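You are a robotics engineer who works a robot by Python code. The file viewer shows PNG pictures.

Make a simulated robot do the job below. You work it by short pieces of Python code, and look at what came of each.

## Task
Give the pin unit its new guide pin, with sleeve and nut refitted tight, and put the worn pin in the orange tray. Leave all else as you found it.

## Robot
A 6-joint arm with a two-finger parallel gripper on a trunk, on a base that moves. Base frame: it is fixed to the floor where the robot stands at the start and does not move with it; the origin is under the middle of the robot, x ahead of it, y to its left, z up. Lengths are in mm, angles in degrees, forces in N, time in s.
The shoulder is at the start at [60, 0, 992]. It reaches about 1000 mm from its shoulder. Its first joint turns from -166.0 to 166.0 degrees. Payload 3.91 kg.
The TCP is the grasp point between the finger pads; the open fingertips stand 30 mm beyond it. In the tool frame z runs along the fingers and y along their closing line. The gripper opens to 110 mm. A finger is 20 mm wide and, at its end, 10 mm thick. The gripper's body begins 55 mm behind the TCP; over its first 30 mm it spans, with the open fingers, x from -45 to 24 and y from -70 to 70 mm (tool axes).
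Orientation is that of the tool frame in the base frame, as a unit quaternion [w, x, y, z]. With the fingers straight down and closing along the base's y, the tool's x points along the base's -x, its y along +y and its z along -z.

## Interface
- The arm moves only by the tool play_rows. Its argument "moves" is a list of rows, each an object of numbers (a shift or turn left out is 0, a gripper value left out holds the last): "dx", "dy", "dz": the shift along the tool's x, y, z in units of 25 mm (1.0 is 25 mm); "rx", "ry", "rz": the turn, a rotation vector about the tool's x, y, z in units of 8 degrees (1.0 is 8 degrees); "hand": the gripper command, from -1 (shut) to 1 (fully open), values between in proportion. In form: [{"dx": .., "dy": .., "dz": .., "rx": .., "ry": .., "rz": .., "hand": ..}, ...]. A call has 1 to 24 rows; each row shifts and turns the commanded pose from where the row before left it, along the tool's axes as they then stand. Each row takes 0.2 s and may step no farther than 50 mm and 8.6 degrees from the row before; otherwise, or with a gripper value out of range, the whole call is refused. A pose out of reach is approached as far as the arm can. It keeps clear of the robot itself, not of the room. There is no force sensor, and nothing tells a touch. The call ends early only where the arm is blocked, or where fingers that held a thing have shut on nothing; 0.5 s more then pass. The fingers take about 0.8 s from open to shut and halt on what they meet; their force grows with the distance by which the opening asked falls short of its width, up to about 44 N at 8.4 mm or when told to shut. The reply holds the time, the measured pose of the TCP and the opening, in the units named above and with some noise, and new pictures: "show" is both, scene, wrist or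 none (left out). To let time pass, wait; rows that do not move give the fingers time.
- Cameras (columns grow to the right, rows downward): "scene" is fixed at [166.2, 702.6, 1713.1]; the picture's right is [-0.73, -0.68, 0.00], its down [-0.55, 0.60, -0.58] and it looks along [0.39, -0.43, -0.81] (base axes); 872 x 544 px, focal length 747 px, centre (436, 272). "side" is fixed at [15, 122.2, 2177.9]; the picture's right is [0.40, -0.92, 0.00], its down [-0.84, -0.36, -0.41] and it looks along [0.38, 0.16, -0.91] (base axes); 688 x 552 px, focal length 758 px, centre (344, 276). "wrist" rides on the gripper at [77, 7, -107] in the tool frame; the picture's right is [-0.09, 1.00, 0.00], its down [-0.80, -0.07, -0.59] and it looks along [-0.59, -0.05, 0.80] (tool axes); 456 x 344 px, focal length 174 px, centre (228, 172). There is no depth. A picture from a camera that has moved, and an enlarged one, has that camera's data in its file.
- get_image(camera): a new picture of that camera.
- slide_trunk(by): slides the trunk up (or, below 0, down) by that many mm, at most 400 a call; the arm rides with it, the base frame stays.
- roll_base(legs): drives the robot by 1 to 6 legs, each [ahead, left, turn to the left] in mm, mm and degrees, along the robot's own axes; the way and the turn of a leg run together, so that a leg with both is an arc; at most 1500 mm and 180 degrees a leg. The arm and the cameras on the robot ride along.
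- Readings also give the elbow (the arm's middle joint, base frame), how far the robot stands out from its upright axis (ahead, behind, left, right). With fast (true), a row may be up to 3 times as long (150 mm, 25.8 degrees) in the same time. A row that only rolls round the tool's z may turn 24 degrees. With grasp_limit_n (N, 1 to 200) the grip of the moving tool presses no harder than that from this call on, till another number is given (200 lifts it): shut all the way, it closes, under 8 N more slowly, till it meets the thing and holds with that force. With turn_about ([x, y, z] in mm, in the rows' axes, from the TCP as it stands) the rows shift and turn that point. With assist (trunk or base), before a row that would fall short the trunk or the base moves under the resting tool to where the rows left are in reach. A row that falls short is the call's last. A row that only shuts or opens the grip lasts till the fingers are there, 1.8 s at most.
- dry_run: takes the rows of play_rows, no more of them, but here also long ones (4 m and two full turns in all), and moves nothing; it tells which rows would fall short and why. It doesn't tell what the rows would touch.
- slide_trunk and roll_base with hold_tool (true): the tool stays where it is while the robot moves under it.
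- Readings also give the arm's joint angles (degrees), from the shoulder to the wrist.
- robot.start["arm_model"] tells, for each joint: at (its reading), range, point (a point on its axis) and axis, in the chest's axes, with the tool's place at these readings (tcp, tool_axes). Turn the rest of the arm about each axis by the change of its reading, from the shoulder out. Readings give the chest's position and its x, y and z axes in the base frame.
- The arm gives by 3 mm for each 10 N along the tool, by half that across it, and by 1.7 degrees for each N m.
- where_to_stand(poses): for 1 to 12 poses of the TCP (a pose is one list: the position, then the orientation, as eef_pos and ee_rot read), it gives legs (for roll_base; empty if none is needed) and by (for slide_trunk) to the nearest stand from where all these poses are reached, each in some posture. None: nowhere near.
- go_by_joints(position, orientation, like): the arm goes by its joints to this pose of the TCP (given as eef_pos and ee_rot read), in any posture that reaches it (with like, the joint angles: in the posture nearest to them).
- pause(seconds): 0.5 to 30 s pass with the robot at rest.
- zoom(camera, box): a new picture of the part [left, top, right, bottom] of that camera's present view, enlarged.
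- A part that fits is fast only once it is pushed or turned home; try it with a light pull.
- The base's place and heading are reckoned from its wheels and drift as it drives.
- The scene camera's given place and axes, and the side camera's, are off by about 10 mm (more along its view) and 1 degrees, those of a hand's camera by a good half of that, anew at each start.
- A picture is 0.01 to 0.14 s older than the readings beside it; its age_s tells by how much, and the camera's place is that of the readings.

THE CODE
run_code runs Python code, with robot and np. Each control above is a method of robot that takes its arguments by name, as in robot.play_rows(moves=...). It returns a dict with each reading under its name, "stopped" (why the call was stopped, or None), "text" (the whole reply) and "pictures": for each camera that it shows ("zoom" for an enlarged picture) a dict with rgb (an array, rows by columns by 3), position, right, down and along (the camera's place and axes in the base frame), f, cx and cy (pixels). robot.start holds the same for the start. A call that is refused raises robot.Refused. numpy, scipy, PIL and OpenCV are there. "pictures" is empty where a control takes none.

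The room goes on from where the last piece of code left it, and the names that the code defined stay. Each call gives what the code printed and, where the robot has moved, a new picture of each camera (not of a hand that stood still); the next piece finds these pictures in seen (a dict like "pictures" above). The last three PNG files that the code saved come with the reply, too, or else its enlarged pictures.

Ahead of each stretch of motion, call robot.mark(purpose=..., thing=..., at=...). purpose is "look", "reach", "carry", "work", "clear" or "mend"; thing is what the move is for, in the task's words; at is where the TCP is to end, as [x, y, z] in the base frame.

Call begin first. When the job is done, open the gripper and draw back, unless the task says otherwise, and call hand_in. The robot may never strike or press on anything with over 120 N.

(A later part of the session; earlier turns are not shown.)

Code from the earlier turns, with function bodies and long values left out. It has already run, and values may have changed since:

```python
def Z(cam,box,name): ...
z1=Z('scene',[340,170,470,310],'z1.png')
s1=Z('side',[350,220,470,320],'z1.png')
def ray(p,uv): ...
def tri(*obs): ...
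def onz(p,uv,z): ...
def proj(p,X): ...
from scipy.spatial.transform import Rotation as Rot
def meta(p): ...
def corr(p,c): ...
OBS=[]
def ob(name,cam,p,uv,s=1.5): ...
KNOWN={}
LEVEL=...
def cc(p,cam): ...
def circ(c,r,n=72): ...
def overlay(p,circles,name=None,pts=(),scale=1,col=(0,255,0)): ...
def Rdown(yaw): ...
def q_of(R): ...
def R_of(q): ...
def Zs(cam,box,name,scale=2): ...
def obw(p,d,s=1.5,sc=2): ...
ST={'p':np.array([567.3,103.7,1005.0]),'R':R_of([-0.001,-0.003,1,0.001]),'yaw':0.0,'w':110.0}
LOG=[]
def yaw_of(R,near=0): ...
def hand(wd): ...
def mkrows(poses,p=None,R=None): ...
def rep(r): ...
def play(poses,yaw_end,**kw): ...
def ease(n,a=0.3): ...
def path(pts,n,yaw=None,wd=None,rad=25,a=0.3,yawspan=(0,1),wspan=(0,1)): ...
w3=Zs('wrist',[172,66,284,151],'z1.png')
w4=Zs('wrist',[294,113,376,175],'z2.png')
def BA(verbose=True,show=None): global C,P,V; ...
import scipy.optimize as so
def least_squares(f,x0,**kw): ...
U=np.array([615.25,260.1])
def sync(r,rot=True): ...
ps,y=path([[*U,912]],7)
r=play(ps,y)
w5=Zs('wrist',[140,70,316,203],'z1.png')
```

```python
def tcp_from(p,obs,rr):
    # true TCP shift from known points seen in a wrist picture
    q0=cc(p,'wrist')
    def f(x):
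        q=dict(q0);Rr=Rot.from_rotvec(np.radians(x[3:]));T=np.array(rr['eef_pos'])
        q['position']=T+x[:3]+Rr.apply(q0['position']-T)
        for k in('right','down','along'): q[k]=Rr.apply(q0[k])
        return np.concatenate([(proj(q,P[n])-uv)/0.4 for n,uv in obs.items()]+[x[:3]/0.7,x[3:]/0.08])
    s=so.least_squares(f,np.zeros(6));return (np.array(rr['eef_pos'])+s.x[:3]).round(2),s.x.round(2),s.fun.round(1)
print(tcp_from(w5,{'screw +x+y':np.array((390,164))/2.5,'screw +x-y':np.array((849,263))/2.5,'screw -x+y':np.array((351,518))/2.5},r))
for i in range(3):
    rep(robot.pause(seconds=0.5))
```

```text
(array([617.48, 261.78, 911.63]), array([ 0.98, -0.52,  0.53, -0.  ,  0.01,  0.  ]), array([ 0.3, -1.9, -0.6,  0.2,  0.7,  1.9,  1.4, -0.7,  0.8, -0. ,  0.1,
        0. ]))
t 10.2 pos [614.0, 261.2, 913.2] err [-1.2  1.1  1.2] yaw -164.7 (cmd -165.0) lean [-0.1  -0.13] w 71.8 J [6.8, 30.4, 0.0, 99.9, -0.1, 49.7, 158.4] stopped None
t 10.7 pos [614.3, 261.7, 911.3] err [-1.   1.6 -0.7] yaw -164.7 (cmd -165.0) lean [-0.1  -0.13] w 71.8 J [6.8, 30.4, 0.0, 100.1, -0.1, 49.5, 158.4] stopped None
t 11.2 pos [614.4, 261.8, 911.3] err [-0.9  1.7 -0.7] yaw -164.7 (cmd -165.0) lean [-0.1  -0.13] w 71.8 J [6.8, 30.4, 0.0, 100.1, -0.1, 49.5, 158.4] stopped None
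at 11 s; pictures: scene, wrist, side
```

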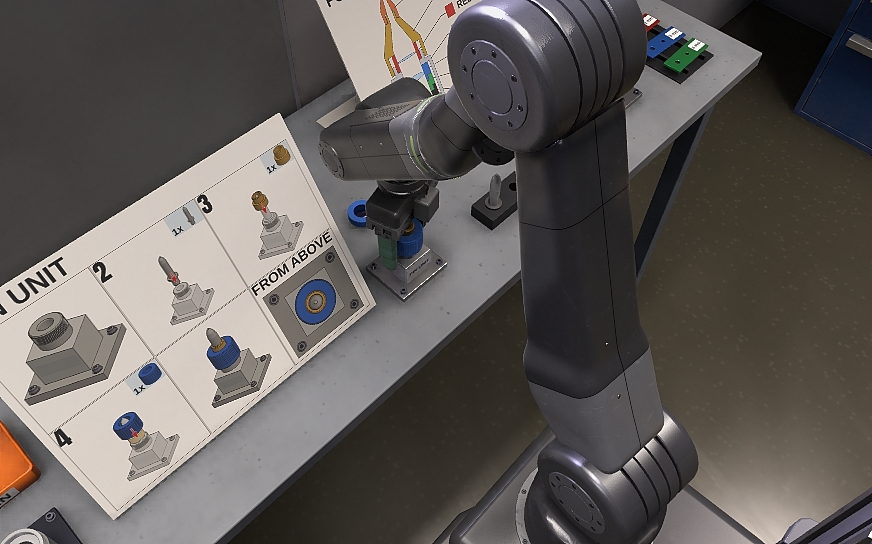

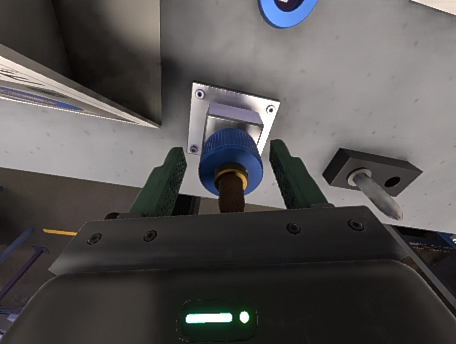

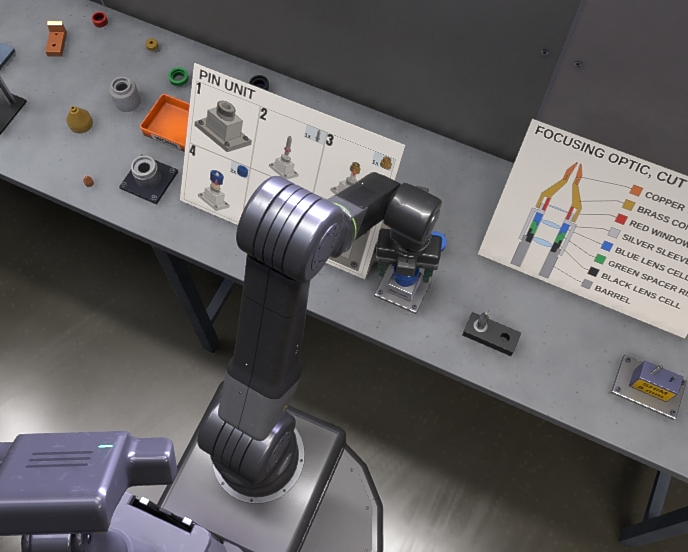

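```python
w6=Zs('wrist',[176,78,288,163],'z1.png')
w7=Zs('wrist',[314,140,426,225],'z2.png')
print(meta(w6))
for n in ['screw +x+y','screw +x-y','screw -x+y']: print(n,proj(cc(w6,'wrist'),P[n])*2)
for n in ['h +x+y','h +x-y','h -x+y','hole','new tip']: print(n,proj(cc(w7,'wrist'),P[n])*2)
```

```text
{'position': array([ 691.4,  276.7, 1019.4]), 'right': array([ 1.778e-01, -9.841e-01,  6.000e-04]), 'down': array([-0.7907, -0.1425,  0.5954]), 'along': array([-0.5858, -0.1064, -0.8035]), 'f': 703.5, 'cx': 211.8, 'cy': 380.4, 'age_s': 0.111}
screw +x+y [193.07164609 127.72178017]
screw +x-y [767.86443096 255.93050763]
screw -x+y [145.14526967 578.47031605]
h +x+y [294.9369021  136.35217504]
h +x-y [885.63683395 252.42857286]
h -x+y [127.42033145 364.97347323]
hole [635.61551932 337.42464139]
new tip [699.00169133 637.8231295 ]
at 11 s; pictures: z1.png, z2.png
```

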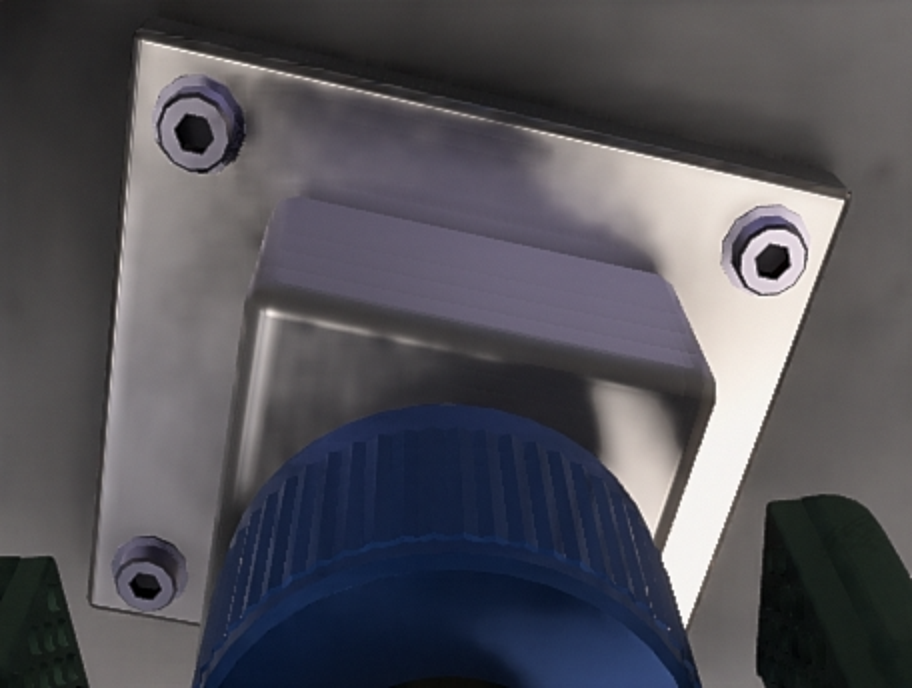

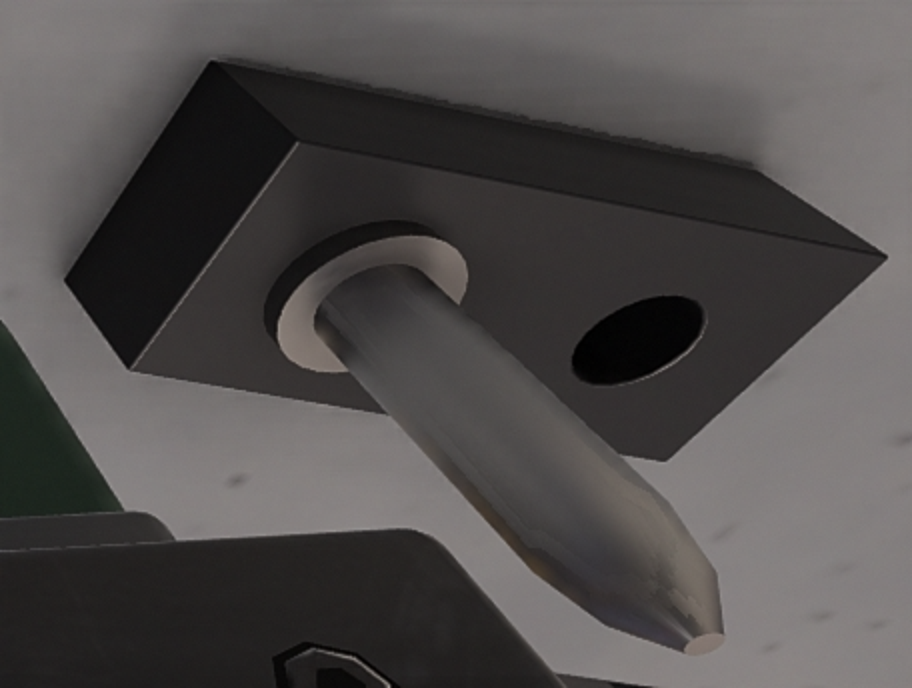

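```python
obw(w6,{'screw +x+y':(194,134),'screw +x-y':(772,261),'screw -x+y':(145,586)})
obw(w7,{'h +x+y':(298,141),'h +x-y':(888,257),'h -x+y':(131,370),'h -x-y':(667,462),'h -x+y bottom':(65,280),'hole':(640,340),'new tip':(704,644)})
VS={tuple(meta(w3)['position']):4}
def BA(verbose=True,show=None):
    global C,P,V
    names=sorted({o[0] for o in OBS});cams=['scene','side','wrist']
    views=sorted({tuple(o[2]['position']) for o in OBS if o[1]=='wrist'})
    x0=[np.concatenate([C[c] for c in cams])]
    for n in names:
        x0.append(KNOWN[n][0] if n in KNOWN else tri(*[(corr(o[2],C[o[1]]),o[3]) for o in OBS if o[0]==n])[0])
    x0.append(np.zeros(6*len(views)));x0=np.concatenate(x0);k=18+3*len(names)
    def un(x): return {c:x[6*i:6*i+6] for i,c in enumerate(cams)},{n:x[18+3*i:21+3*i] for i,n in enumerate(names)},{v:x[k+6*i:k+6*i+6] for i,v in enumerate(views)}
    def res(C,P,V):
        cache={};out=[]
        for n,c,p,uv,s in OBS:
            key=tuple(p['position'])
            if key not in cache: cache[key]=corr(p,C[c]+(V[key] if c=='wrist' else 0))
            q=dict(cache[key]);q.update(f=p['f'],cx=p['cx'],cy=p['cy']);out.append(proj(q,P[n])-uv)
        return out
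    def f(x):
        C,P,V=un(x);r=[]
        for e,o in zip(res(C,P,V),OBS): r+=list(e/o[4]*2)
        for c in cams: r+=list(C[c]/(np.array([10,10,15,1,1,1])*(0.5 if c=='wrist' else 1)))
        for v in views: r+=list(V[v]/np.array([.2,.2,.2,.05,.05,.05])/VS.get(v,1))
        for n,(X,s) in KNOWN.items(): r+=list((P[n]-X)/s)
        for L in LEVEL:
            z=np.array([P[n][2] for n in L]);r+=list((z-z.mean())/0.3)
        return np.array(r)
    sol=so.least_squares(f,x0,method='lm',max_nfev=3000);C,P,V=un(sol.x)
    cov=np.linalg.inv(sol.jac.T@sol.jac);sd=un(np.sqrt(np.diag(cov)));E=res(C,P,V)
    print('cost',sol.cost)
    for c in cams: print(c,C[c].round(2),sd[0][c].round(2))
    for v in views: print(np.array(v),V[v].round(2))
    for n in (show or names): print(n,P[n].round(1),sd[1][n].round(1),[(o[1][:2],e.round(1).tolist()) for o,e in zip(OBS,E) if o[0]==n])
    print('screw centre',np.mean([P[n] for n in P if n.startswith('screw')],0))
BA(show=['worn tip','new tip','hole','h -x+y bottom','card tr','card br'])
```

```text
cost 57.02223812724339
scene [ 0.65  2.58 -4.28 -0.5   0.66 -0.62] [1.96 1.72 1.89 0.1  0.1  0.07]
side [ 2.09  0.73 -9.76  0.7  -0.28 -0.59] [2.71 3.07 1.99 0.12 0.11 0.07]
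wrist [ 0.06 -3.77  5.54 -0.07  0.36 -0.26] [0.34 0.58 0.71 0.09 0.06 0.07]
[ 340.9 -262.1 1112.4] [-0.02  0.11 -0.07 -0.07  0.02 -0.01]
[ 490.5  111.  1113.1] [-0.04  0.04 -0.14  0.03 -0.    0.  ]
[ 691.4  276.7 1019.4] [ 0.03 -0.17  0.19  0.04 -0.01  0.01]
[ 692.4  274.7 1110.4] [ 0.42  0.28  0.43  0.05  0.03 -0.05]
worn tip [615.2 259.7 955.7] [0.3 0.3 0.9] [('sc', [-0.1, 0.8]), ('si', [-0.2, 0.1]), ('wr', [-0.1, 0.6]), ('wr', [0.3, 0.2])]
new tip [591.3  94.2 909.5] [0.2 0.2 0.9] [('sc', [0.5, -0.0]), ('si', [0.2, -0.3]), ('wr', [0.2, 0.3]), ('wr', [-0.1, 0.0]), ('wr', [-0.2, -0.1])]
hole [590.3  44.1 843.2] [0.2 0.3 0.9] [('sc', [0.1, 0.8]), ('si', [0.8, -0.3]), ('wr', [-0.5, 0.2]), ('wr', [-0.1, 0.9]), ('wr', [-0.3, 0.2]), ('wr', [-0.5, 0.4])]
h -x+y bottom [570.1 119.7 819.7] [0.2 0.2 1. ] [('sc', [-0.4, -0.0]), ('si', [-0.5, -0.1]), ('wr', [-1.4, -0.6]), ('wr', [-0.1, -0.2]), ('wr', [-0.1, -0.0]), ('wr', [0.1, 0.5])]
card tr [ 753.2  332.8 1085.4] [1.4 0.8 1.7] [('sc', [-0.4, -0.4]), ('si', [-0.1, 0.8])]
card br [600.  337.3 821.7] [0.6 0.6 1.3] [('sc', [0.2, -0.8]), ('si', [-0.9, 1.1]), ('wr', [-0.5, -1.3])]
screw centre [615.16000635 259.93176963 833.514919  ]
at 11 s; pictures: none, as the robot has not moved
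```

```python
U=np.array([615.2,259.9])
ST['p']=np.array([614.4,261.8,911.3])
def hold(n,wd=None,p=None,yaw=None): return [(np.array(ST['p'] if p is None else p,float),Rdown(ST['yaw'] if yaw is None else yaw),wd)]*n
def SL(seq): return seq
robot.mark(purpose='reach',thing='nut',at=[*U,912])
r=play([(np.array([*U,912.]),Rdown(-165),0)]*2,-165)
robot.mark(purpose='work',thing='nut (unscrew)',at=[*U,914])
def turn(y0,y1,z0,z1,n,a=0.25): return [(np.array([*U,z0+(z1-z0)*s]),Rdown(y0+(y1-y0)*s),None) for s in ease(n,a)]
try:
    r=play(turn(-165,-75,912,912.5,8,0.45),-75)
except robot.Refused as e:
    print('refused',e)
w8=Zs('wrist',[140,70,316,203],'z1.png')
c3=Zs('scene',[330,150,490,310],'z2.png',1.3)
```

```text
t 12.4 pos [616.4, 258.9, 910.9] err [ 1.2 -1.  -1.1] yaw -164.8 (cmd -165.0) lean [-0.1  -0.13] w 46.7 J [7.0, 30.5, 0.0, 99.7, -0.2, 49.8, 158.3] stopped None
t 14.4 pos [615.6, 259.5, 913.4] err [ 0.4 -0.4  0.9] yaw -74.7 (cmd -75.0) lean [-0.07 -0.09] w 46.7 J [7.1, 30.4, 0.0, 99.9, 0.0, 49.7, 68.1] stopped None
at 14 s; pictures: scene, wrist, side, z1.png, z2.png
```

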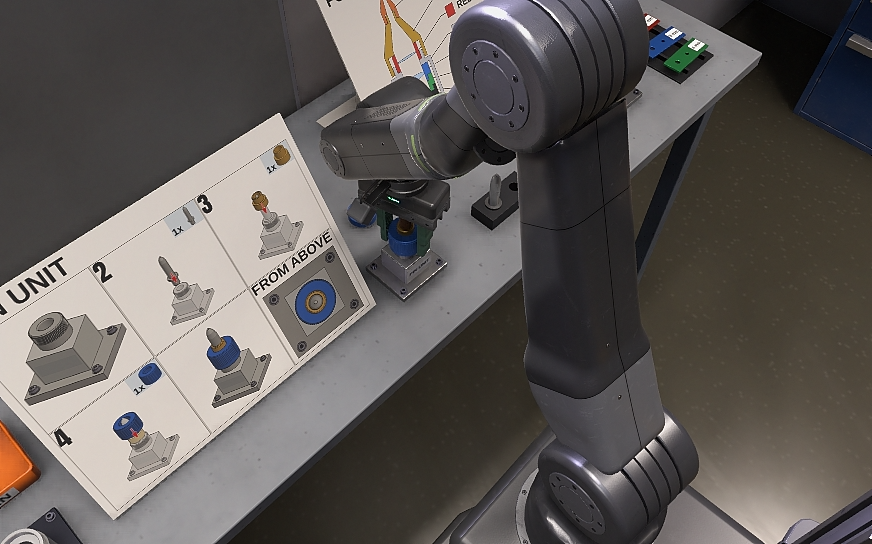

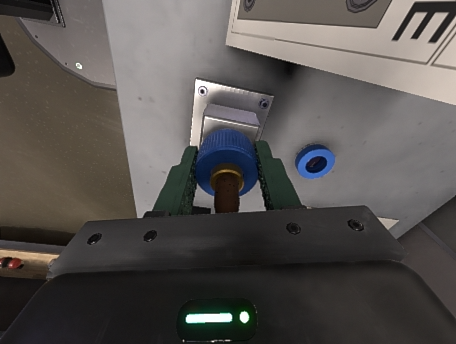

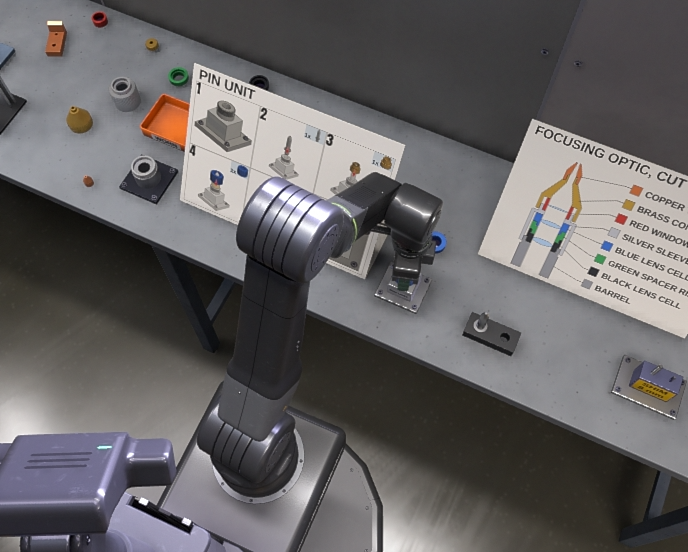

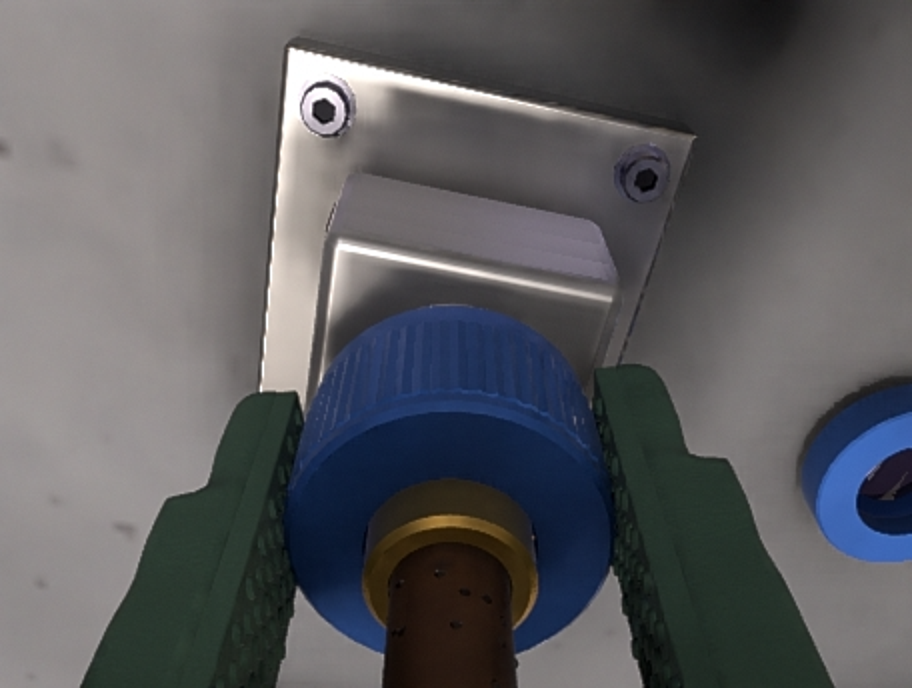

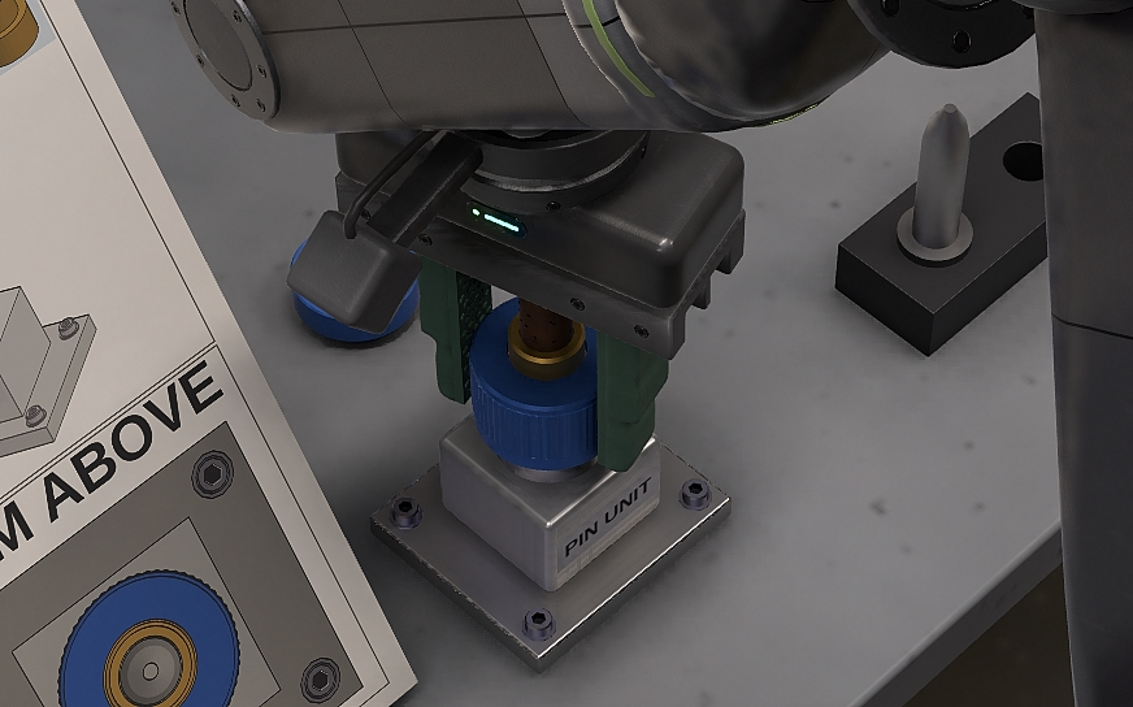

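```python
from scipy.ndimage import map_coordinates
def nut_bottom(p,cam='scene',angs=None):
    q=cc(p,cam);im=p['rgb'].astype(float);bl=(im[...,2]-im[...,0])
    d=q['position'][:2]-U;a0=np.degrees(np.arctan2(d[1],d[0]));out=[]
    for da in (angs if angs is not None else range(-40,41,10)):
        a=np.radians(a0+da);zs=np.arange(874,902,0.05)
        uv=np.array([proj(q,[U[0]+23*np.cos(a),U[1]+23*np.sin(a),z]) for z in zs])-0.5
        v=map_coordinates(bl,[uv[:,1],uv[:,0]],order=1);hi=np.median(v[-100:]);lo=np.median(v[:40])
        out.append(round(float(zs[np.argmax(v>(hi+lo)/2)]),2) if hi>25 else None)
    return out
print('start',nut_bottom(z1));print('start side',nut_bottom(s1,'side'))
print('90',nut_bottom(Zs('scene',[340,170,470,310],None)))
r=play(turn(-75,158,912.5,914.5,13,0.25),158)
c3=Zs('scene',[340,170,470,310],'z2.png',1.3);print('323',nut_bottom(c3))
c4=Zs('side',[350,220,470,320],'z3.png',1.3);print('323 side',nut_bottom(c4,'side'))
w9=Zs('wrist',[140,70,316,203],'z1.png')
```

```text
start [880.4, 880.45, 880.55, 880.6, 880.5, 880.55, 880.5, 880.45, 880.4]
start side [880.15, 880.25, 880.05, 879.65, 879.85, 879.75, 879.6, 879.05, 878.6]
90 [880.7, 880.75, 880.85, 881.0, 881.0, 880.9, 880.75, 880.75, None]
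t 17.3 pos [616.7, 257.5, 914.2] err [ 1.5 -2.4 -0.3] yaw 158.0 (cmd 158.0) lean [ 0.2  -0.16] w 46.7 J [7.2, 30.3, 0.0, 99.7, -0.2, 49.9, -164.7] stopped None
323 [881.65, 881.6, 881.95, 882.0, 882.05, 882.0, 881.9, 881.9, 881.75]
323 side [881.5, 881.75, 881.15, 880.95, 881.35, 881.25, 880.9, 880.6, 879.6]
at 17 s; pictures: scene, wrist, side, z2.png, z3.png, z1.png
```

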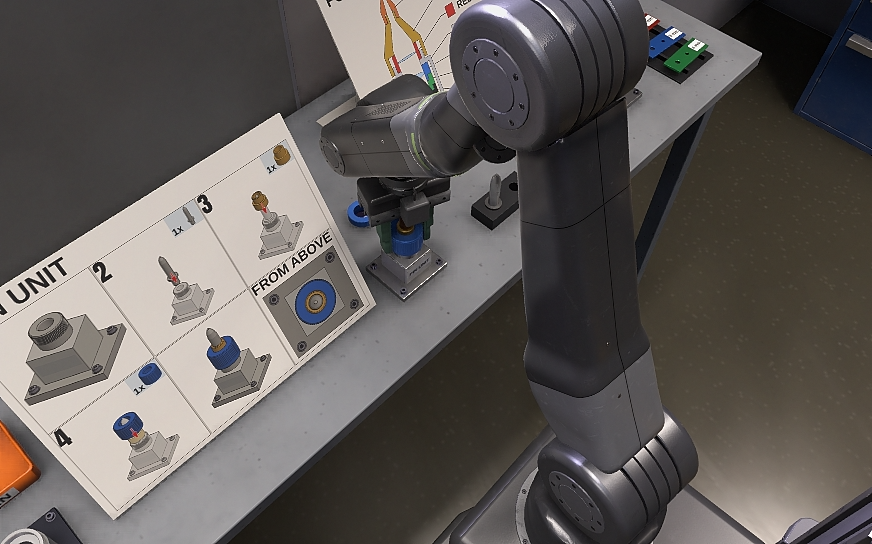

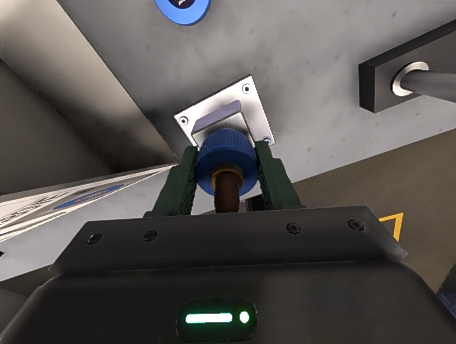

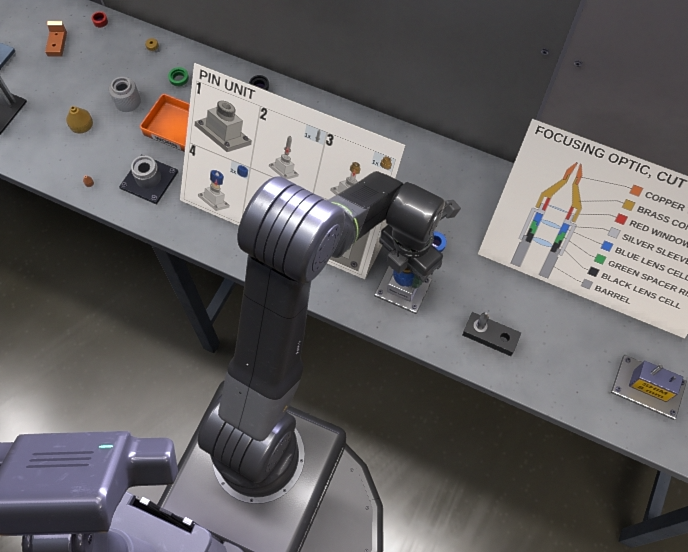

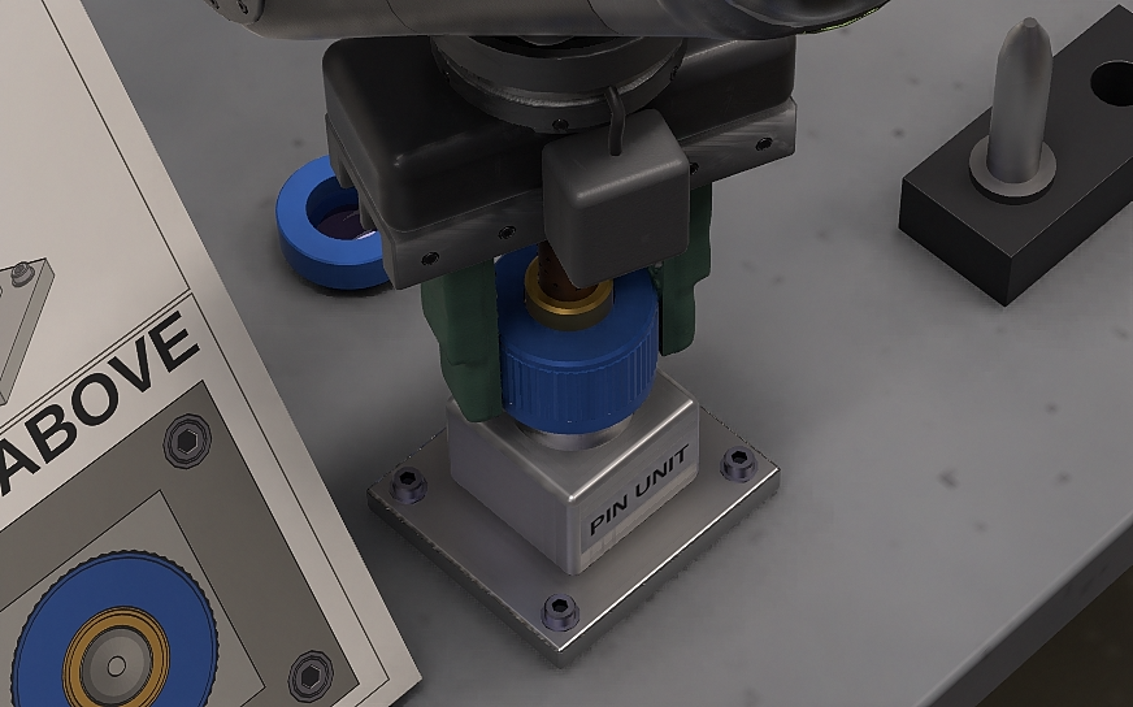

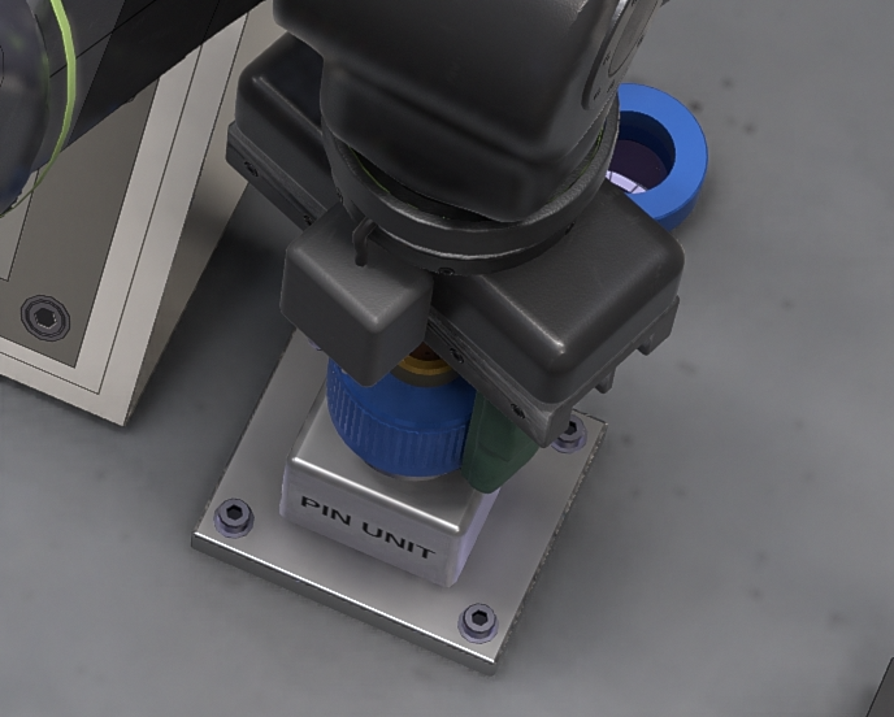

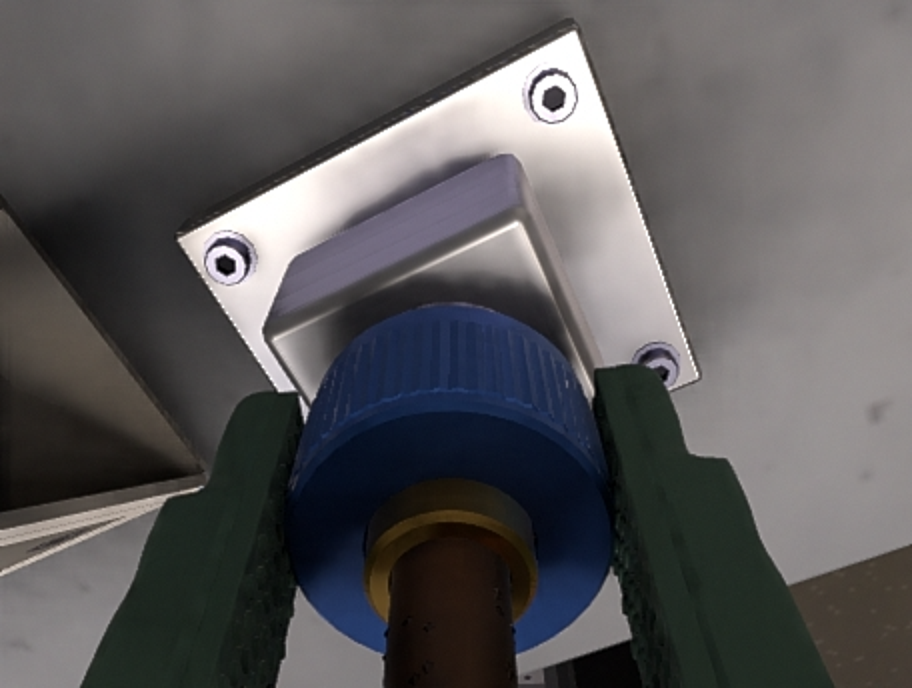

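```python
def tcp_from(p,obs,rr,sc=2):
    q0=cc(p,'wrist')
    def f(x):
        q=dict(q0);Rr=Rot.from_rotvec(np.radians(x[3:]));T=np.array(rr['eef_pos'])
        q['position']=T+x[:3]+Rr.apply(q0['position']-T)
        for k in('right','down','along'): q[k]=Rr.apply(q0[k])
        return np.concatenate([(proj(q,P[n])-np.array(uv)/sc)/0.4 for n,uv in obs.items()]+[x[:3]/3,x[3:]/0.08])
    s=so.least_squares(f,np.zeros(6));return (np.array(rr['eef_pos'])+s.x[:3]).round(2),s.x.round(2),s.fun.round(1)
print(tcp_from(w8,{'screw -x+y':(324,112),'screw +x+y':(646,180)},LOG[-2][0]))
print(tcp_from(w9,{'screw +x+y':(225,265),'screw +x-y':(554,98),'screw -x-y':(660,374)},LOG[-1][0]))
print(r['text'])
for l in LOG: print(l[0]['eef_pos'],l[0]['chest position'],l[0]['chest axes'][2],l[0]['chest axes'][0])
```

```text
(array([616.45, 259.34, 913.37]), array([ 0.85, -0.16, -0.03, -0.  , -0.02, -0.08]), array([ 0.4, -1.7, -0.4,  1.7,  0.3, -0.1, -0. , -0. , -0.3, -1.1]))
(array([617.59, 256.94, 912.37]), array([ 0.89, -0.56, -1.83, -0.01, -0.  , -0.09]), array([-0.3, -0.8,  1.2,  0.4, -1.1,  0.3,  0.3, -0.2, -0.6, -0.1, -0. ,
       -1.1]))
time_s: 17.3
eef_pos: [616.7, 257.5, 914.2]
ee_rot: [0.001, 0.982, -0.191, 0.002]
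grip_width: 46.7
joint angles: [7.2, 30.3, 0.0, 99.7, -0.2, 49.9, -164.7]
elbow: [381.2, 352.4, 1388.6]
joints allow a turn about the tool's z of: [330.0, 0.0]
trunk travel left (down, up): [-407.0, 133.0]
robot x, y, heading: [148.5, 378.0, 0.7]
stands out: [564.0, 280.0, 280.0, 280.0]
chest position: [148.2, 370.7, 990.7]
chest axes: [[1.0, 0.0065, -0.001], [-0.0065, 1.0, 0.0007], [0.001, -0.0007, 1.0]]
[615.0, 258.7, 1001.8] [149.0, 371.7, 993.4] [0.0007, -0.0002, 1.0] [1.0, 0.0064, -0.0007]
[616.5, 262.3, 911.1] [149.3, 371.7, 993.4] [0.001, -0.0003, 1.0] [1.0, 0.0064, -0.001]
[614.0, 261.2, 913.2] [149.2, 371.7, 993.4] [0.0009, -0.0002, 1.0] [1.0, 0.0064, -0.0009]
[614.3, 261.7, 911.3] [149.2, 371.7, 993.4] [0.0009, -0.0002, 1.0] [1.0, 0.0064, -0.0009]
[614.4, 261.8, 911.3] [149.2, 371.7, 993.4] [0.0009, -0.0002, 1.0] [1.0, 0.0064, -0.0009]
[616.4, 258.9, 910.9] [149.2, 371.3, 993.4] [0.0009, -0.0006, 1.0] [1.0, 0.0062, -0.0009]
[615.6, 259.5, 913.4] [148.5, 373.7, 990.6] [0.0002, 0.0, 1.0] [1.0, 0.0064, -0.0002]
[616.7, 257.5, 914.2] [148.2, 370.7, 990.7] [0.001, -0.0007, 1.0] [1.0, 0.0065, -0.001]
at 17 s; pictures: none, as the robot has not moved
```

```python
scr=[P[n] for n in P if n.startswith('screw')]
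overlay(cc(w8,'wrist'),[([*U,911.2],22.5),([*U,880.9],23),([*U,920.2],10.8)],'z1.png',pts=scr,scale=2.5)
overlay(cc(w9,'wrist'),[([*U,912.2],22.5),([*U,882],23),([*U,920.2],10.8)],'z2.png',pts=scr,scale=2.5)
w10=Zs('wrist',[140,70,316,203],None)
overlay(cc(w10,'wrist'),[([*U,912.2],22.5),([*U,882],23),([*U,920.2],10.8)],'z3.png',pts=scr,scale=2.5)
print(meta(w9),meta(w10))
for p,l in((w8,LOG[-2]),(w9,LOG[-1]),(w6,LOG[-4])):
    R=R_of(l[0]['ee_rot']);print(R.inv().apply(p['position']-l[0]['eef_pos']),R.inv().apply(p['along']))
```

```text
{'position': array([ 684.3,  224.5, 1021.7]), 'right': array([-4.554e-01, -8.902e-01, -4.000e-04]), 'down': array([-0.7165,  0.3663,  0.5937]), 'along': array([-0.5284,  0.2707, -0.8047]), 'f': 449.6, 'cx': 228.0, 'cy': 263.8, 'age_s': 0.088} {'position': array([ 684.3,  224.5, 1021.7]), 'right': array([-4.554e-01, -8.902e-01, -4.000e-04]), 'down': array([-0.7165,  0.3663,  0.5937]), 'along': array([-0.5284,  0.2707, -0.8047]), 'f': 449.6, 'cx': 228.0, 'cy': 263.8, 'age_s': 0.088}
[  79.76892666    5.99818236 -106.30653859] [-0.59208171 -0.05184063  0.80420244]
[  75.50311148    5.38490343 -107.16945914] [-0.59480211 -0.05387228  0.8020819 ]
[  77.96064983    6.11526908 -108.26523247] [-0.59131685 -0.05320119  0.80474149]
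at 17 s; pictures: z1.png, z2.png, z3.png
```

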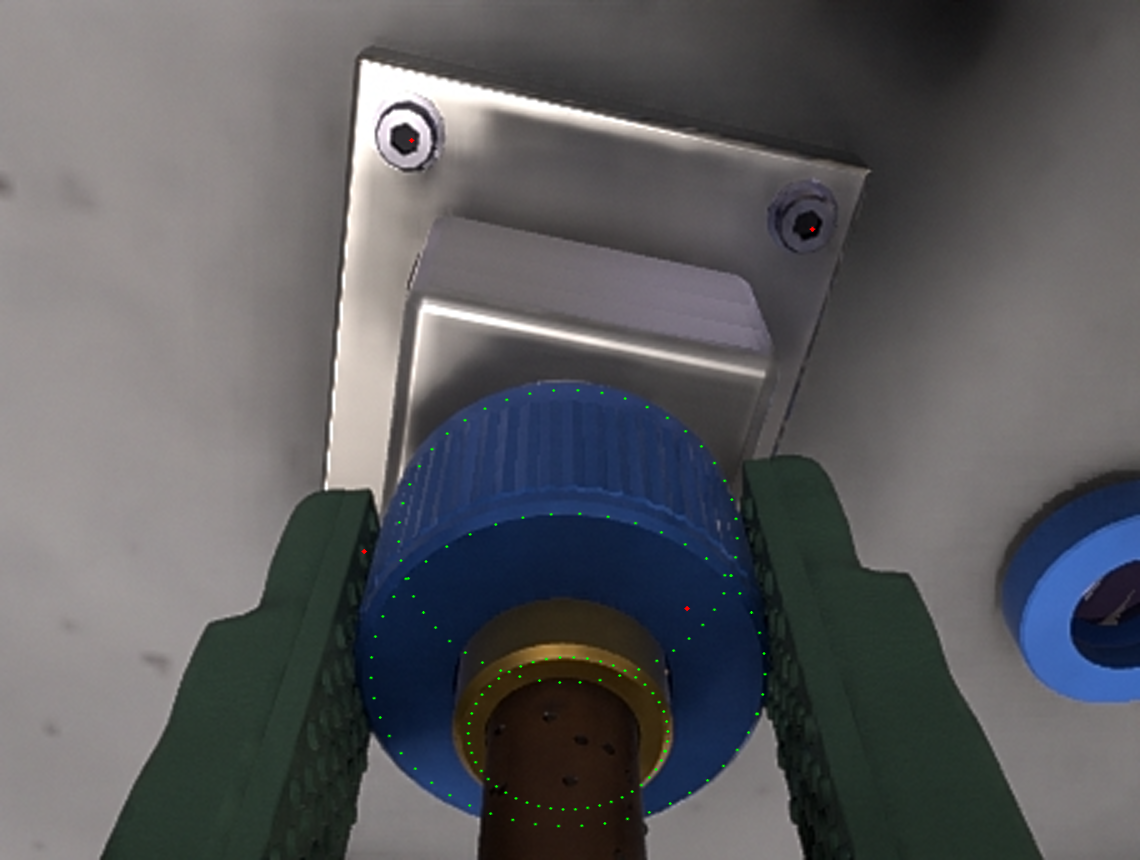

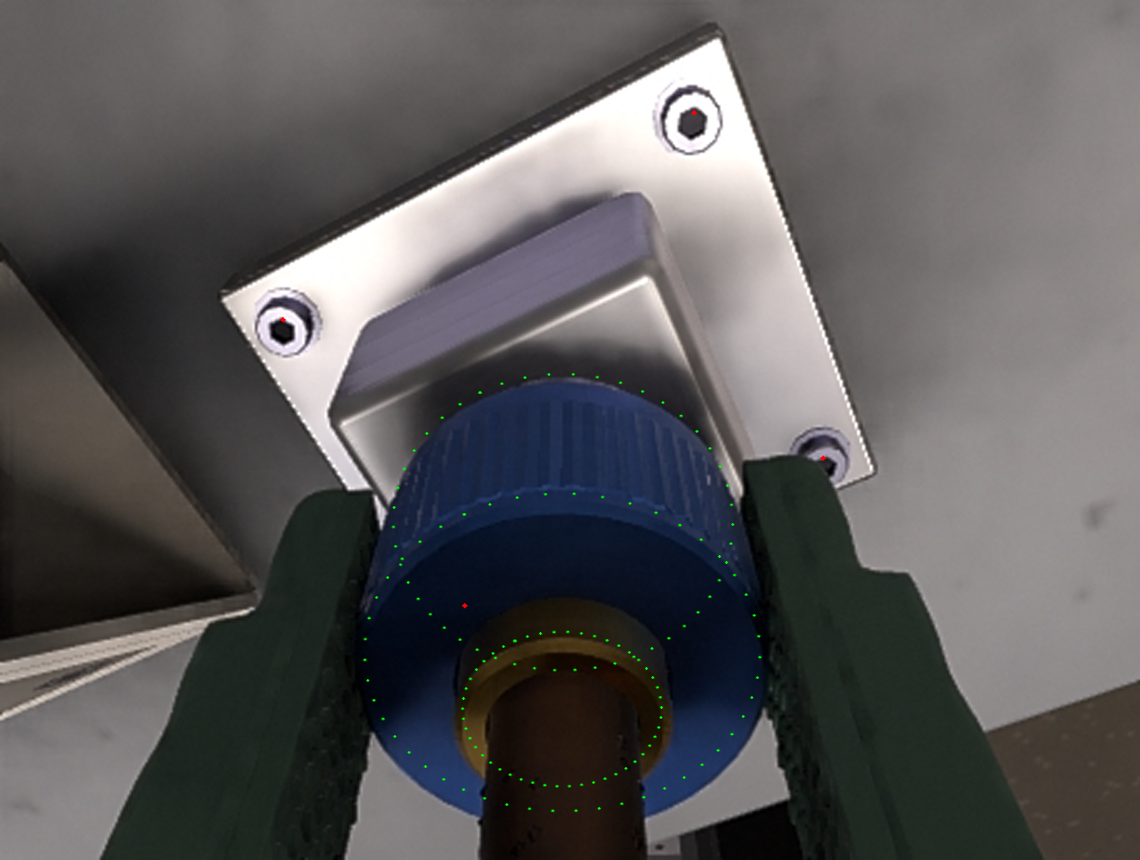

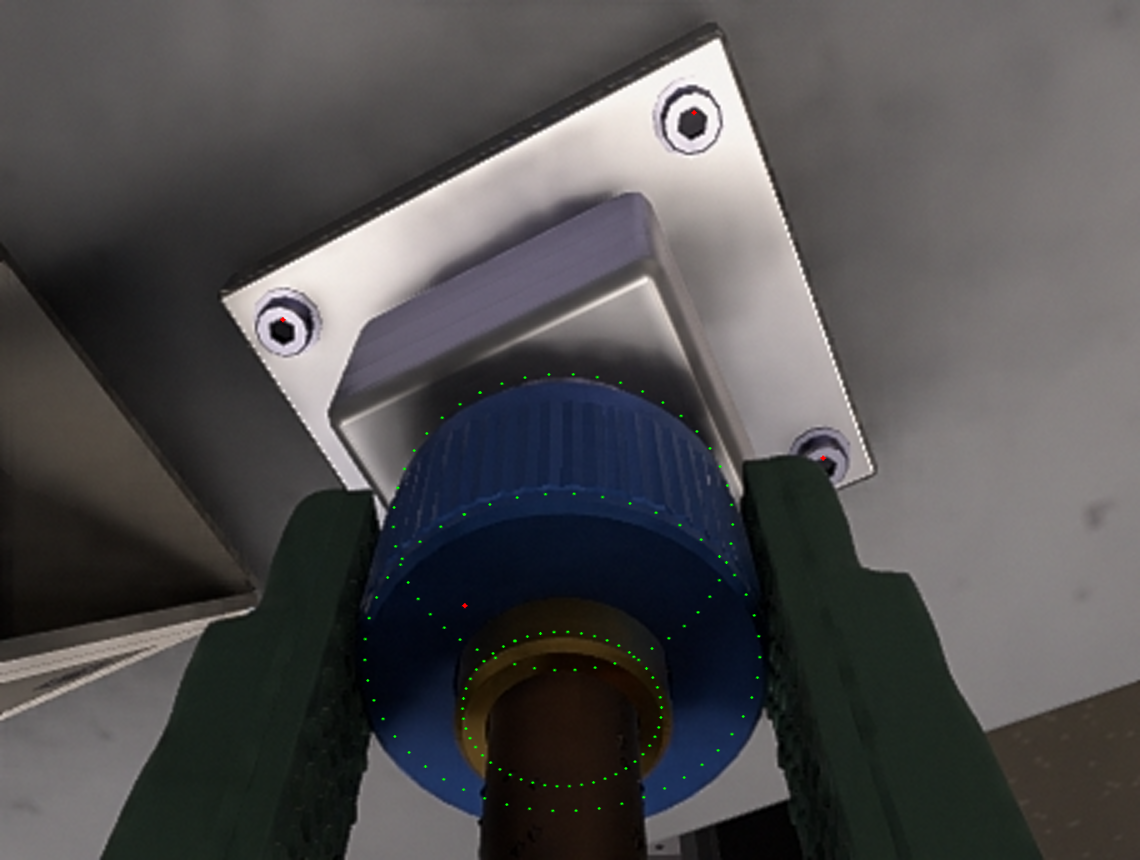

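```python
robot.mark(purpose='work',thing='nut (unscrew)',at=[*U,917])
r=play(hold(1,60),158);ra=r
wa=Zs('wrist',[172,70,284,155],'z1.png')
r=play(turn(158,-168,914.5,913.5,17,0.2),-168);rb=r
wb=Zs('wrist',[176,78,288,163],'z2.png')
r=play(hold(1,0)+turn(-168,158,913.5,917,17,0.2),158)
c3=Zs('scene',[340,170,470,310],'z3.png',1.3);print('649',nut_bottom(c3))
```

```text
t 18.0 pos [617.3, 258.8, 915.7] err [ 2.1 -1.1  1.2] yaw 158.1 (cmd 158.0) lean [ 0.2  -0.16] w 60.5 J [7.1, 30.2, 0.0, 99.4, -0.1, 50.2, -164.8] stopped None
t 21.8 pos [615.5, 258.8, 915.8] err [ 0.3 -1.1  2.3] yaw -168.5 (cmd -168.0) lean [-0.09 -0.24] w 60.5 J [7.0, 30.2, 0.0, 99.8, -0.3, 50.0, 161.9] stopped None
t 26.3 pos [617.4, 258.1, 915.5] err [ 2.2 -1.8 -1.5] yaw 158.2 (cmd 158.0) lean [-0.25 -0.07] w 46.7 J [7.1, 30.2, 0.0, 99.5, -0.3, 50.4, -164.8] stopped None
649 [883.05, 883.3, 883.25, 883.3, 883.3, 883.25, 883.2, 883.2, 883.05]
at 26 s; pictures: scene, wrist, side, z1.png, z2.png, z3.png
```

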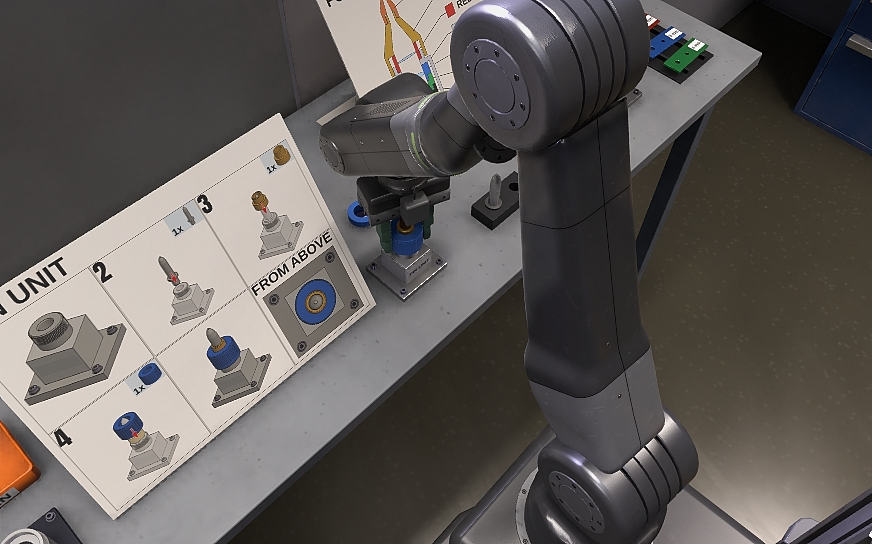

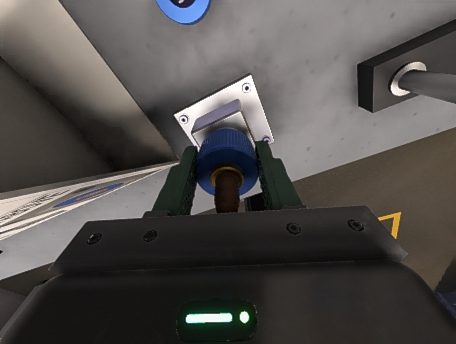

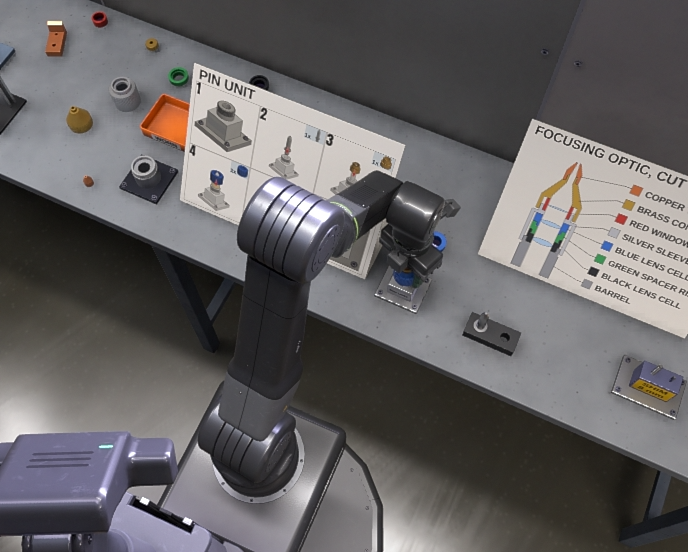

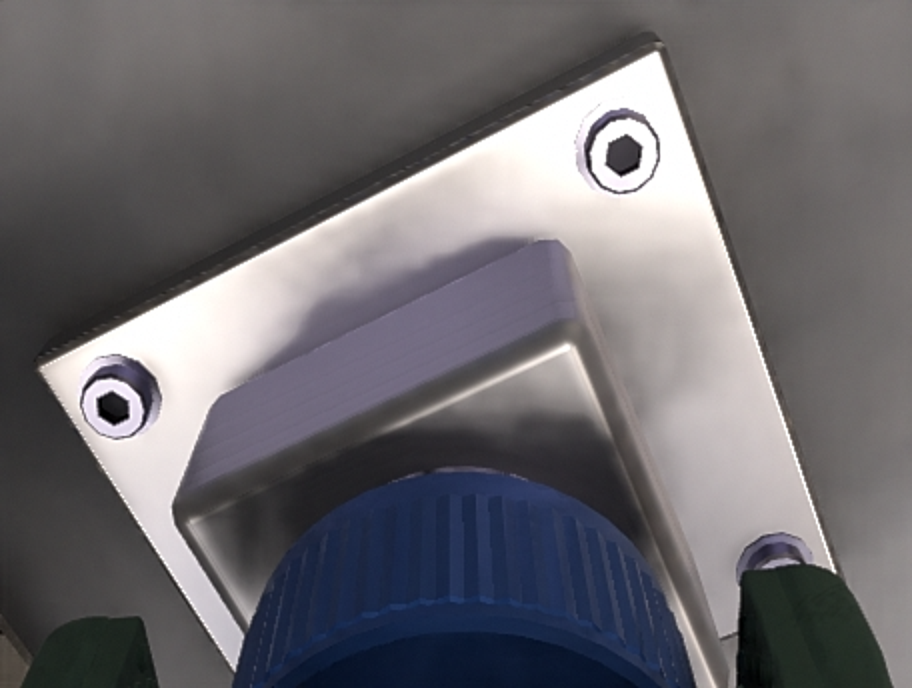

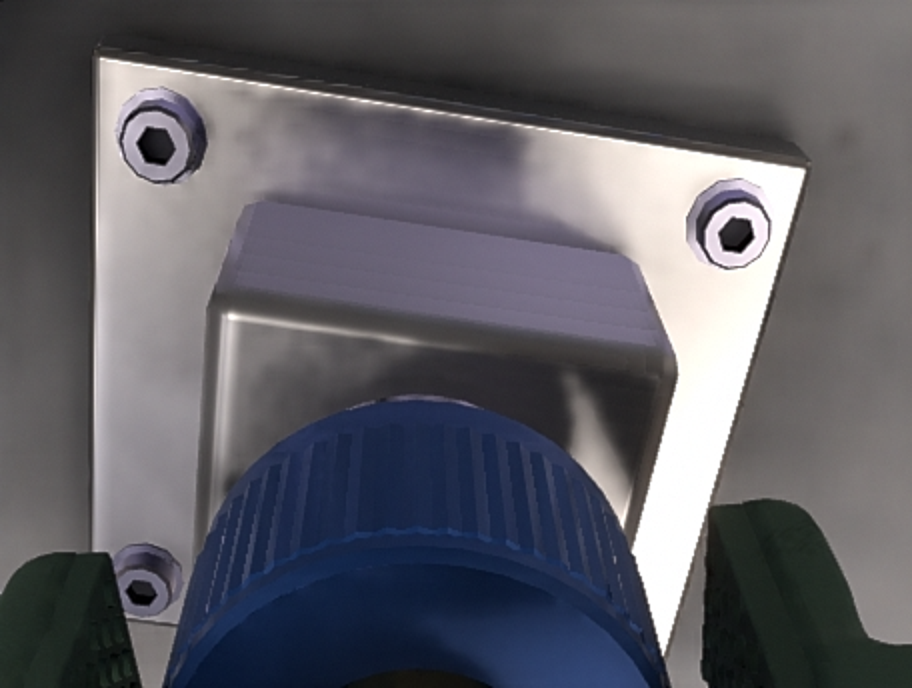

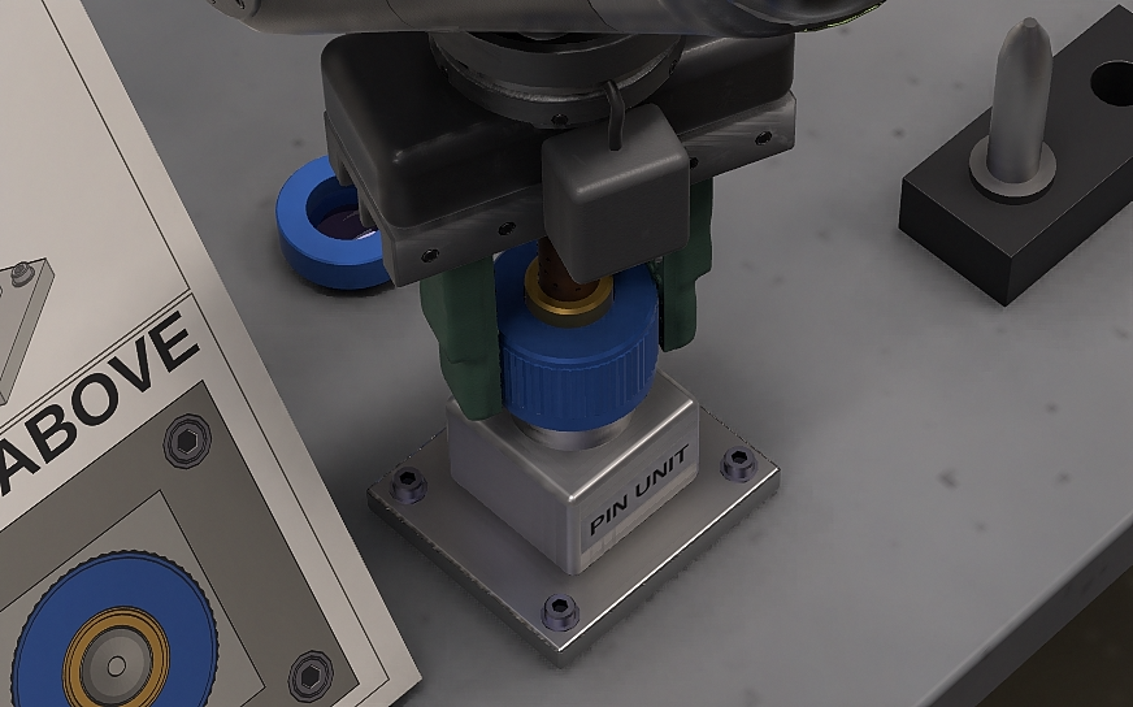

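```python
r=play(hold(1,60)+turn(158,-168,917,914.8,17,0.2),-168)
r=play(hold(1,0)+turn(-168,158,914.8,918.4,17,0.2),158)
c3=Zs('scene',[340,170,470,310],'z3.png',1.3);print('975',nut_bottom(c3))
```

```text
t 30.7 pos [618.0, 257.9, 916.1] err [ 2.8 -2.   1.3] yaw -167.9 (cmd -168.0) lean [-0.02  0.23] w 60.0 J [7.2, 30.3, 0.0, 99.3, 0.2, 50.5, 161.1] stopped None
t 35.1 pos [617.2, 256.6, 916.7] err [ 2.  -3.3 -1.7] yaw 158.3 (cmd 158.0) lean [ 0.16 -0.38] w 46.6 J [7.1, 30.1, 0.0, 99.4, -0.4, 50.3, -164.7] stopped None
975 [884.5, 884.6, 884.7, 884.7, 884.6, 884.55, 884.5, 884.5, 884.4]
at 35 s; pictures: scene, wrist, side, z3.png
```

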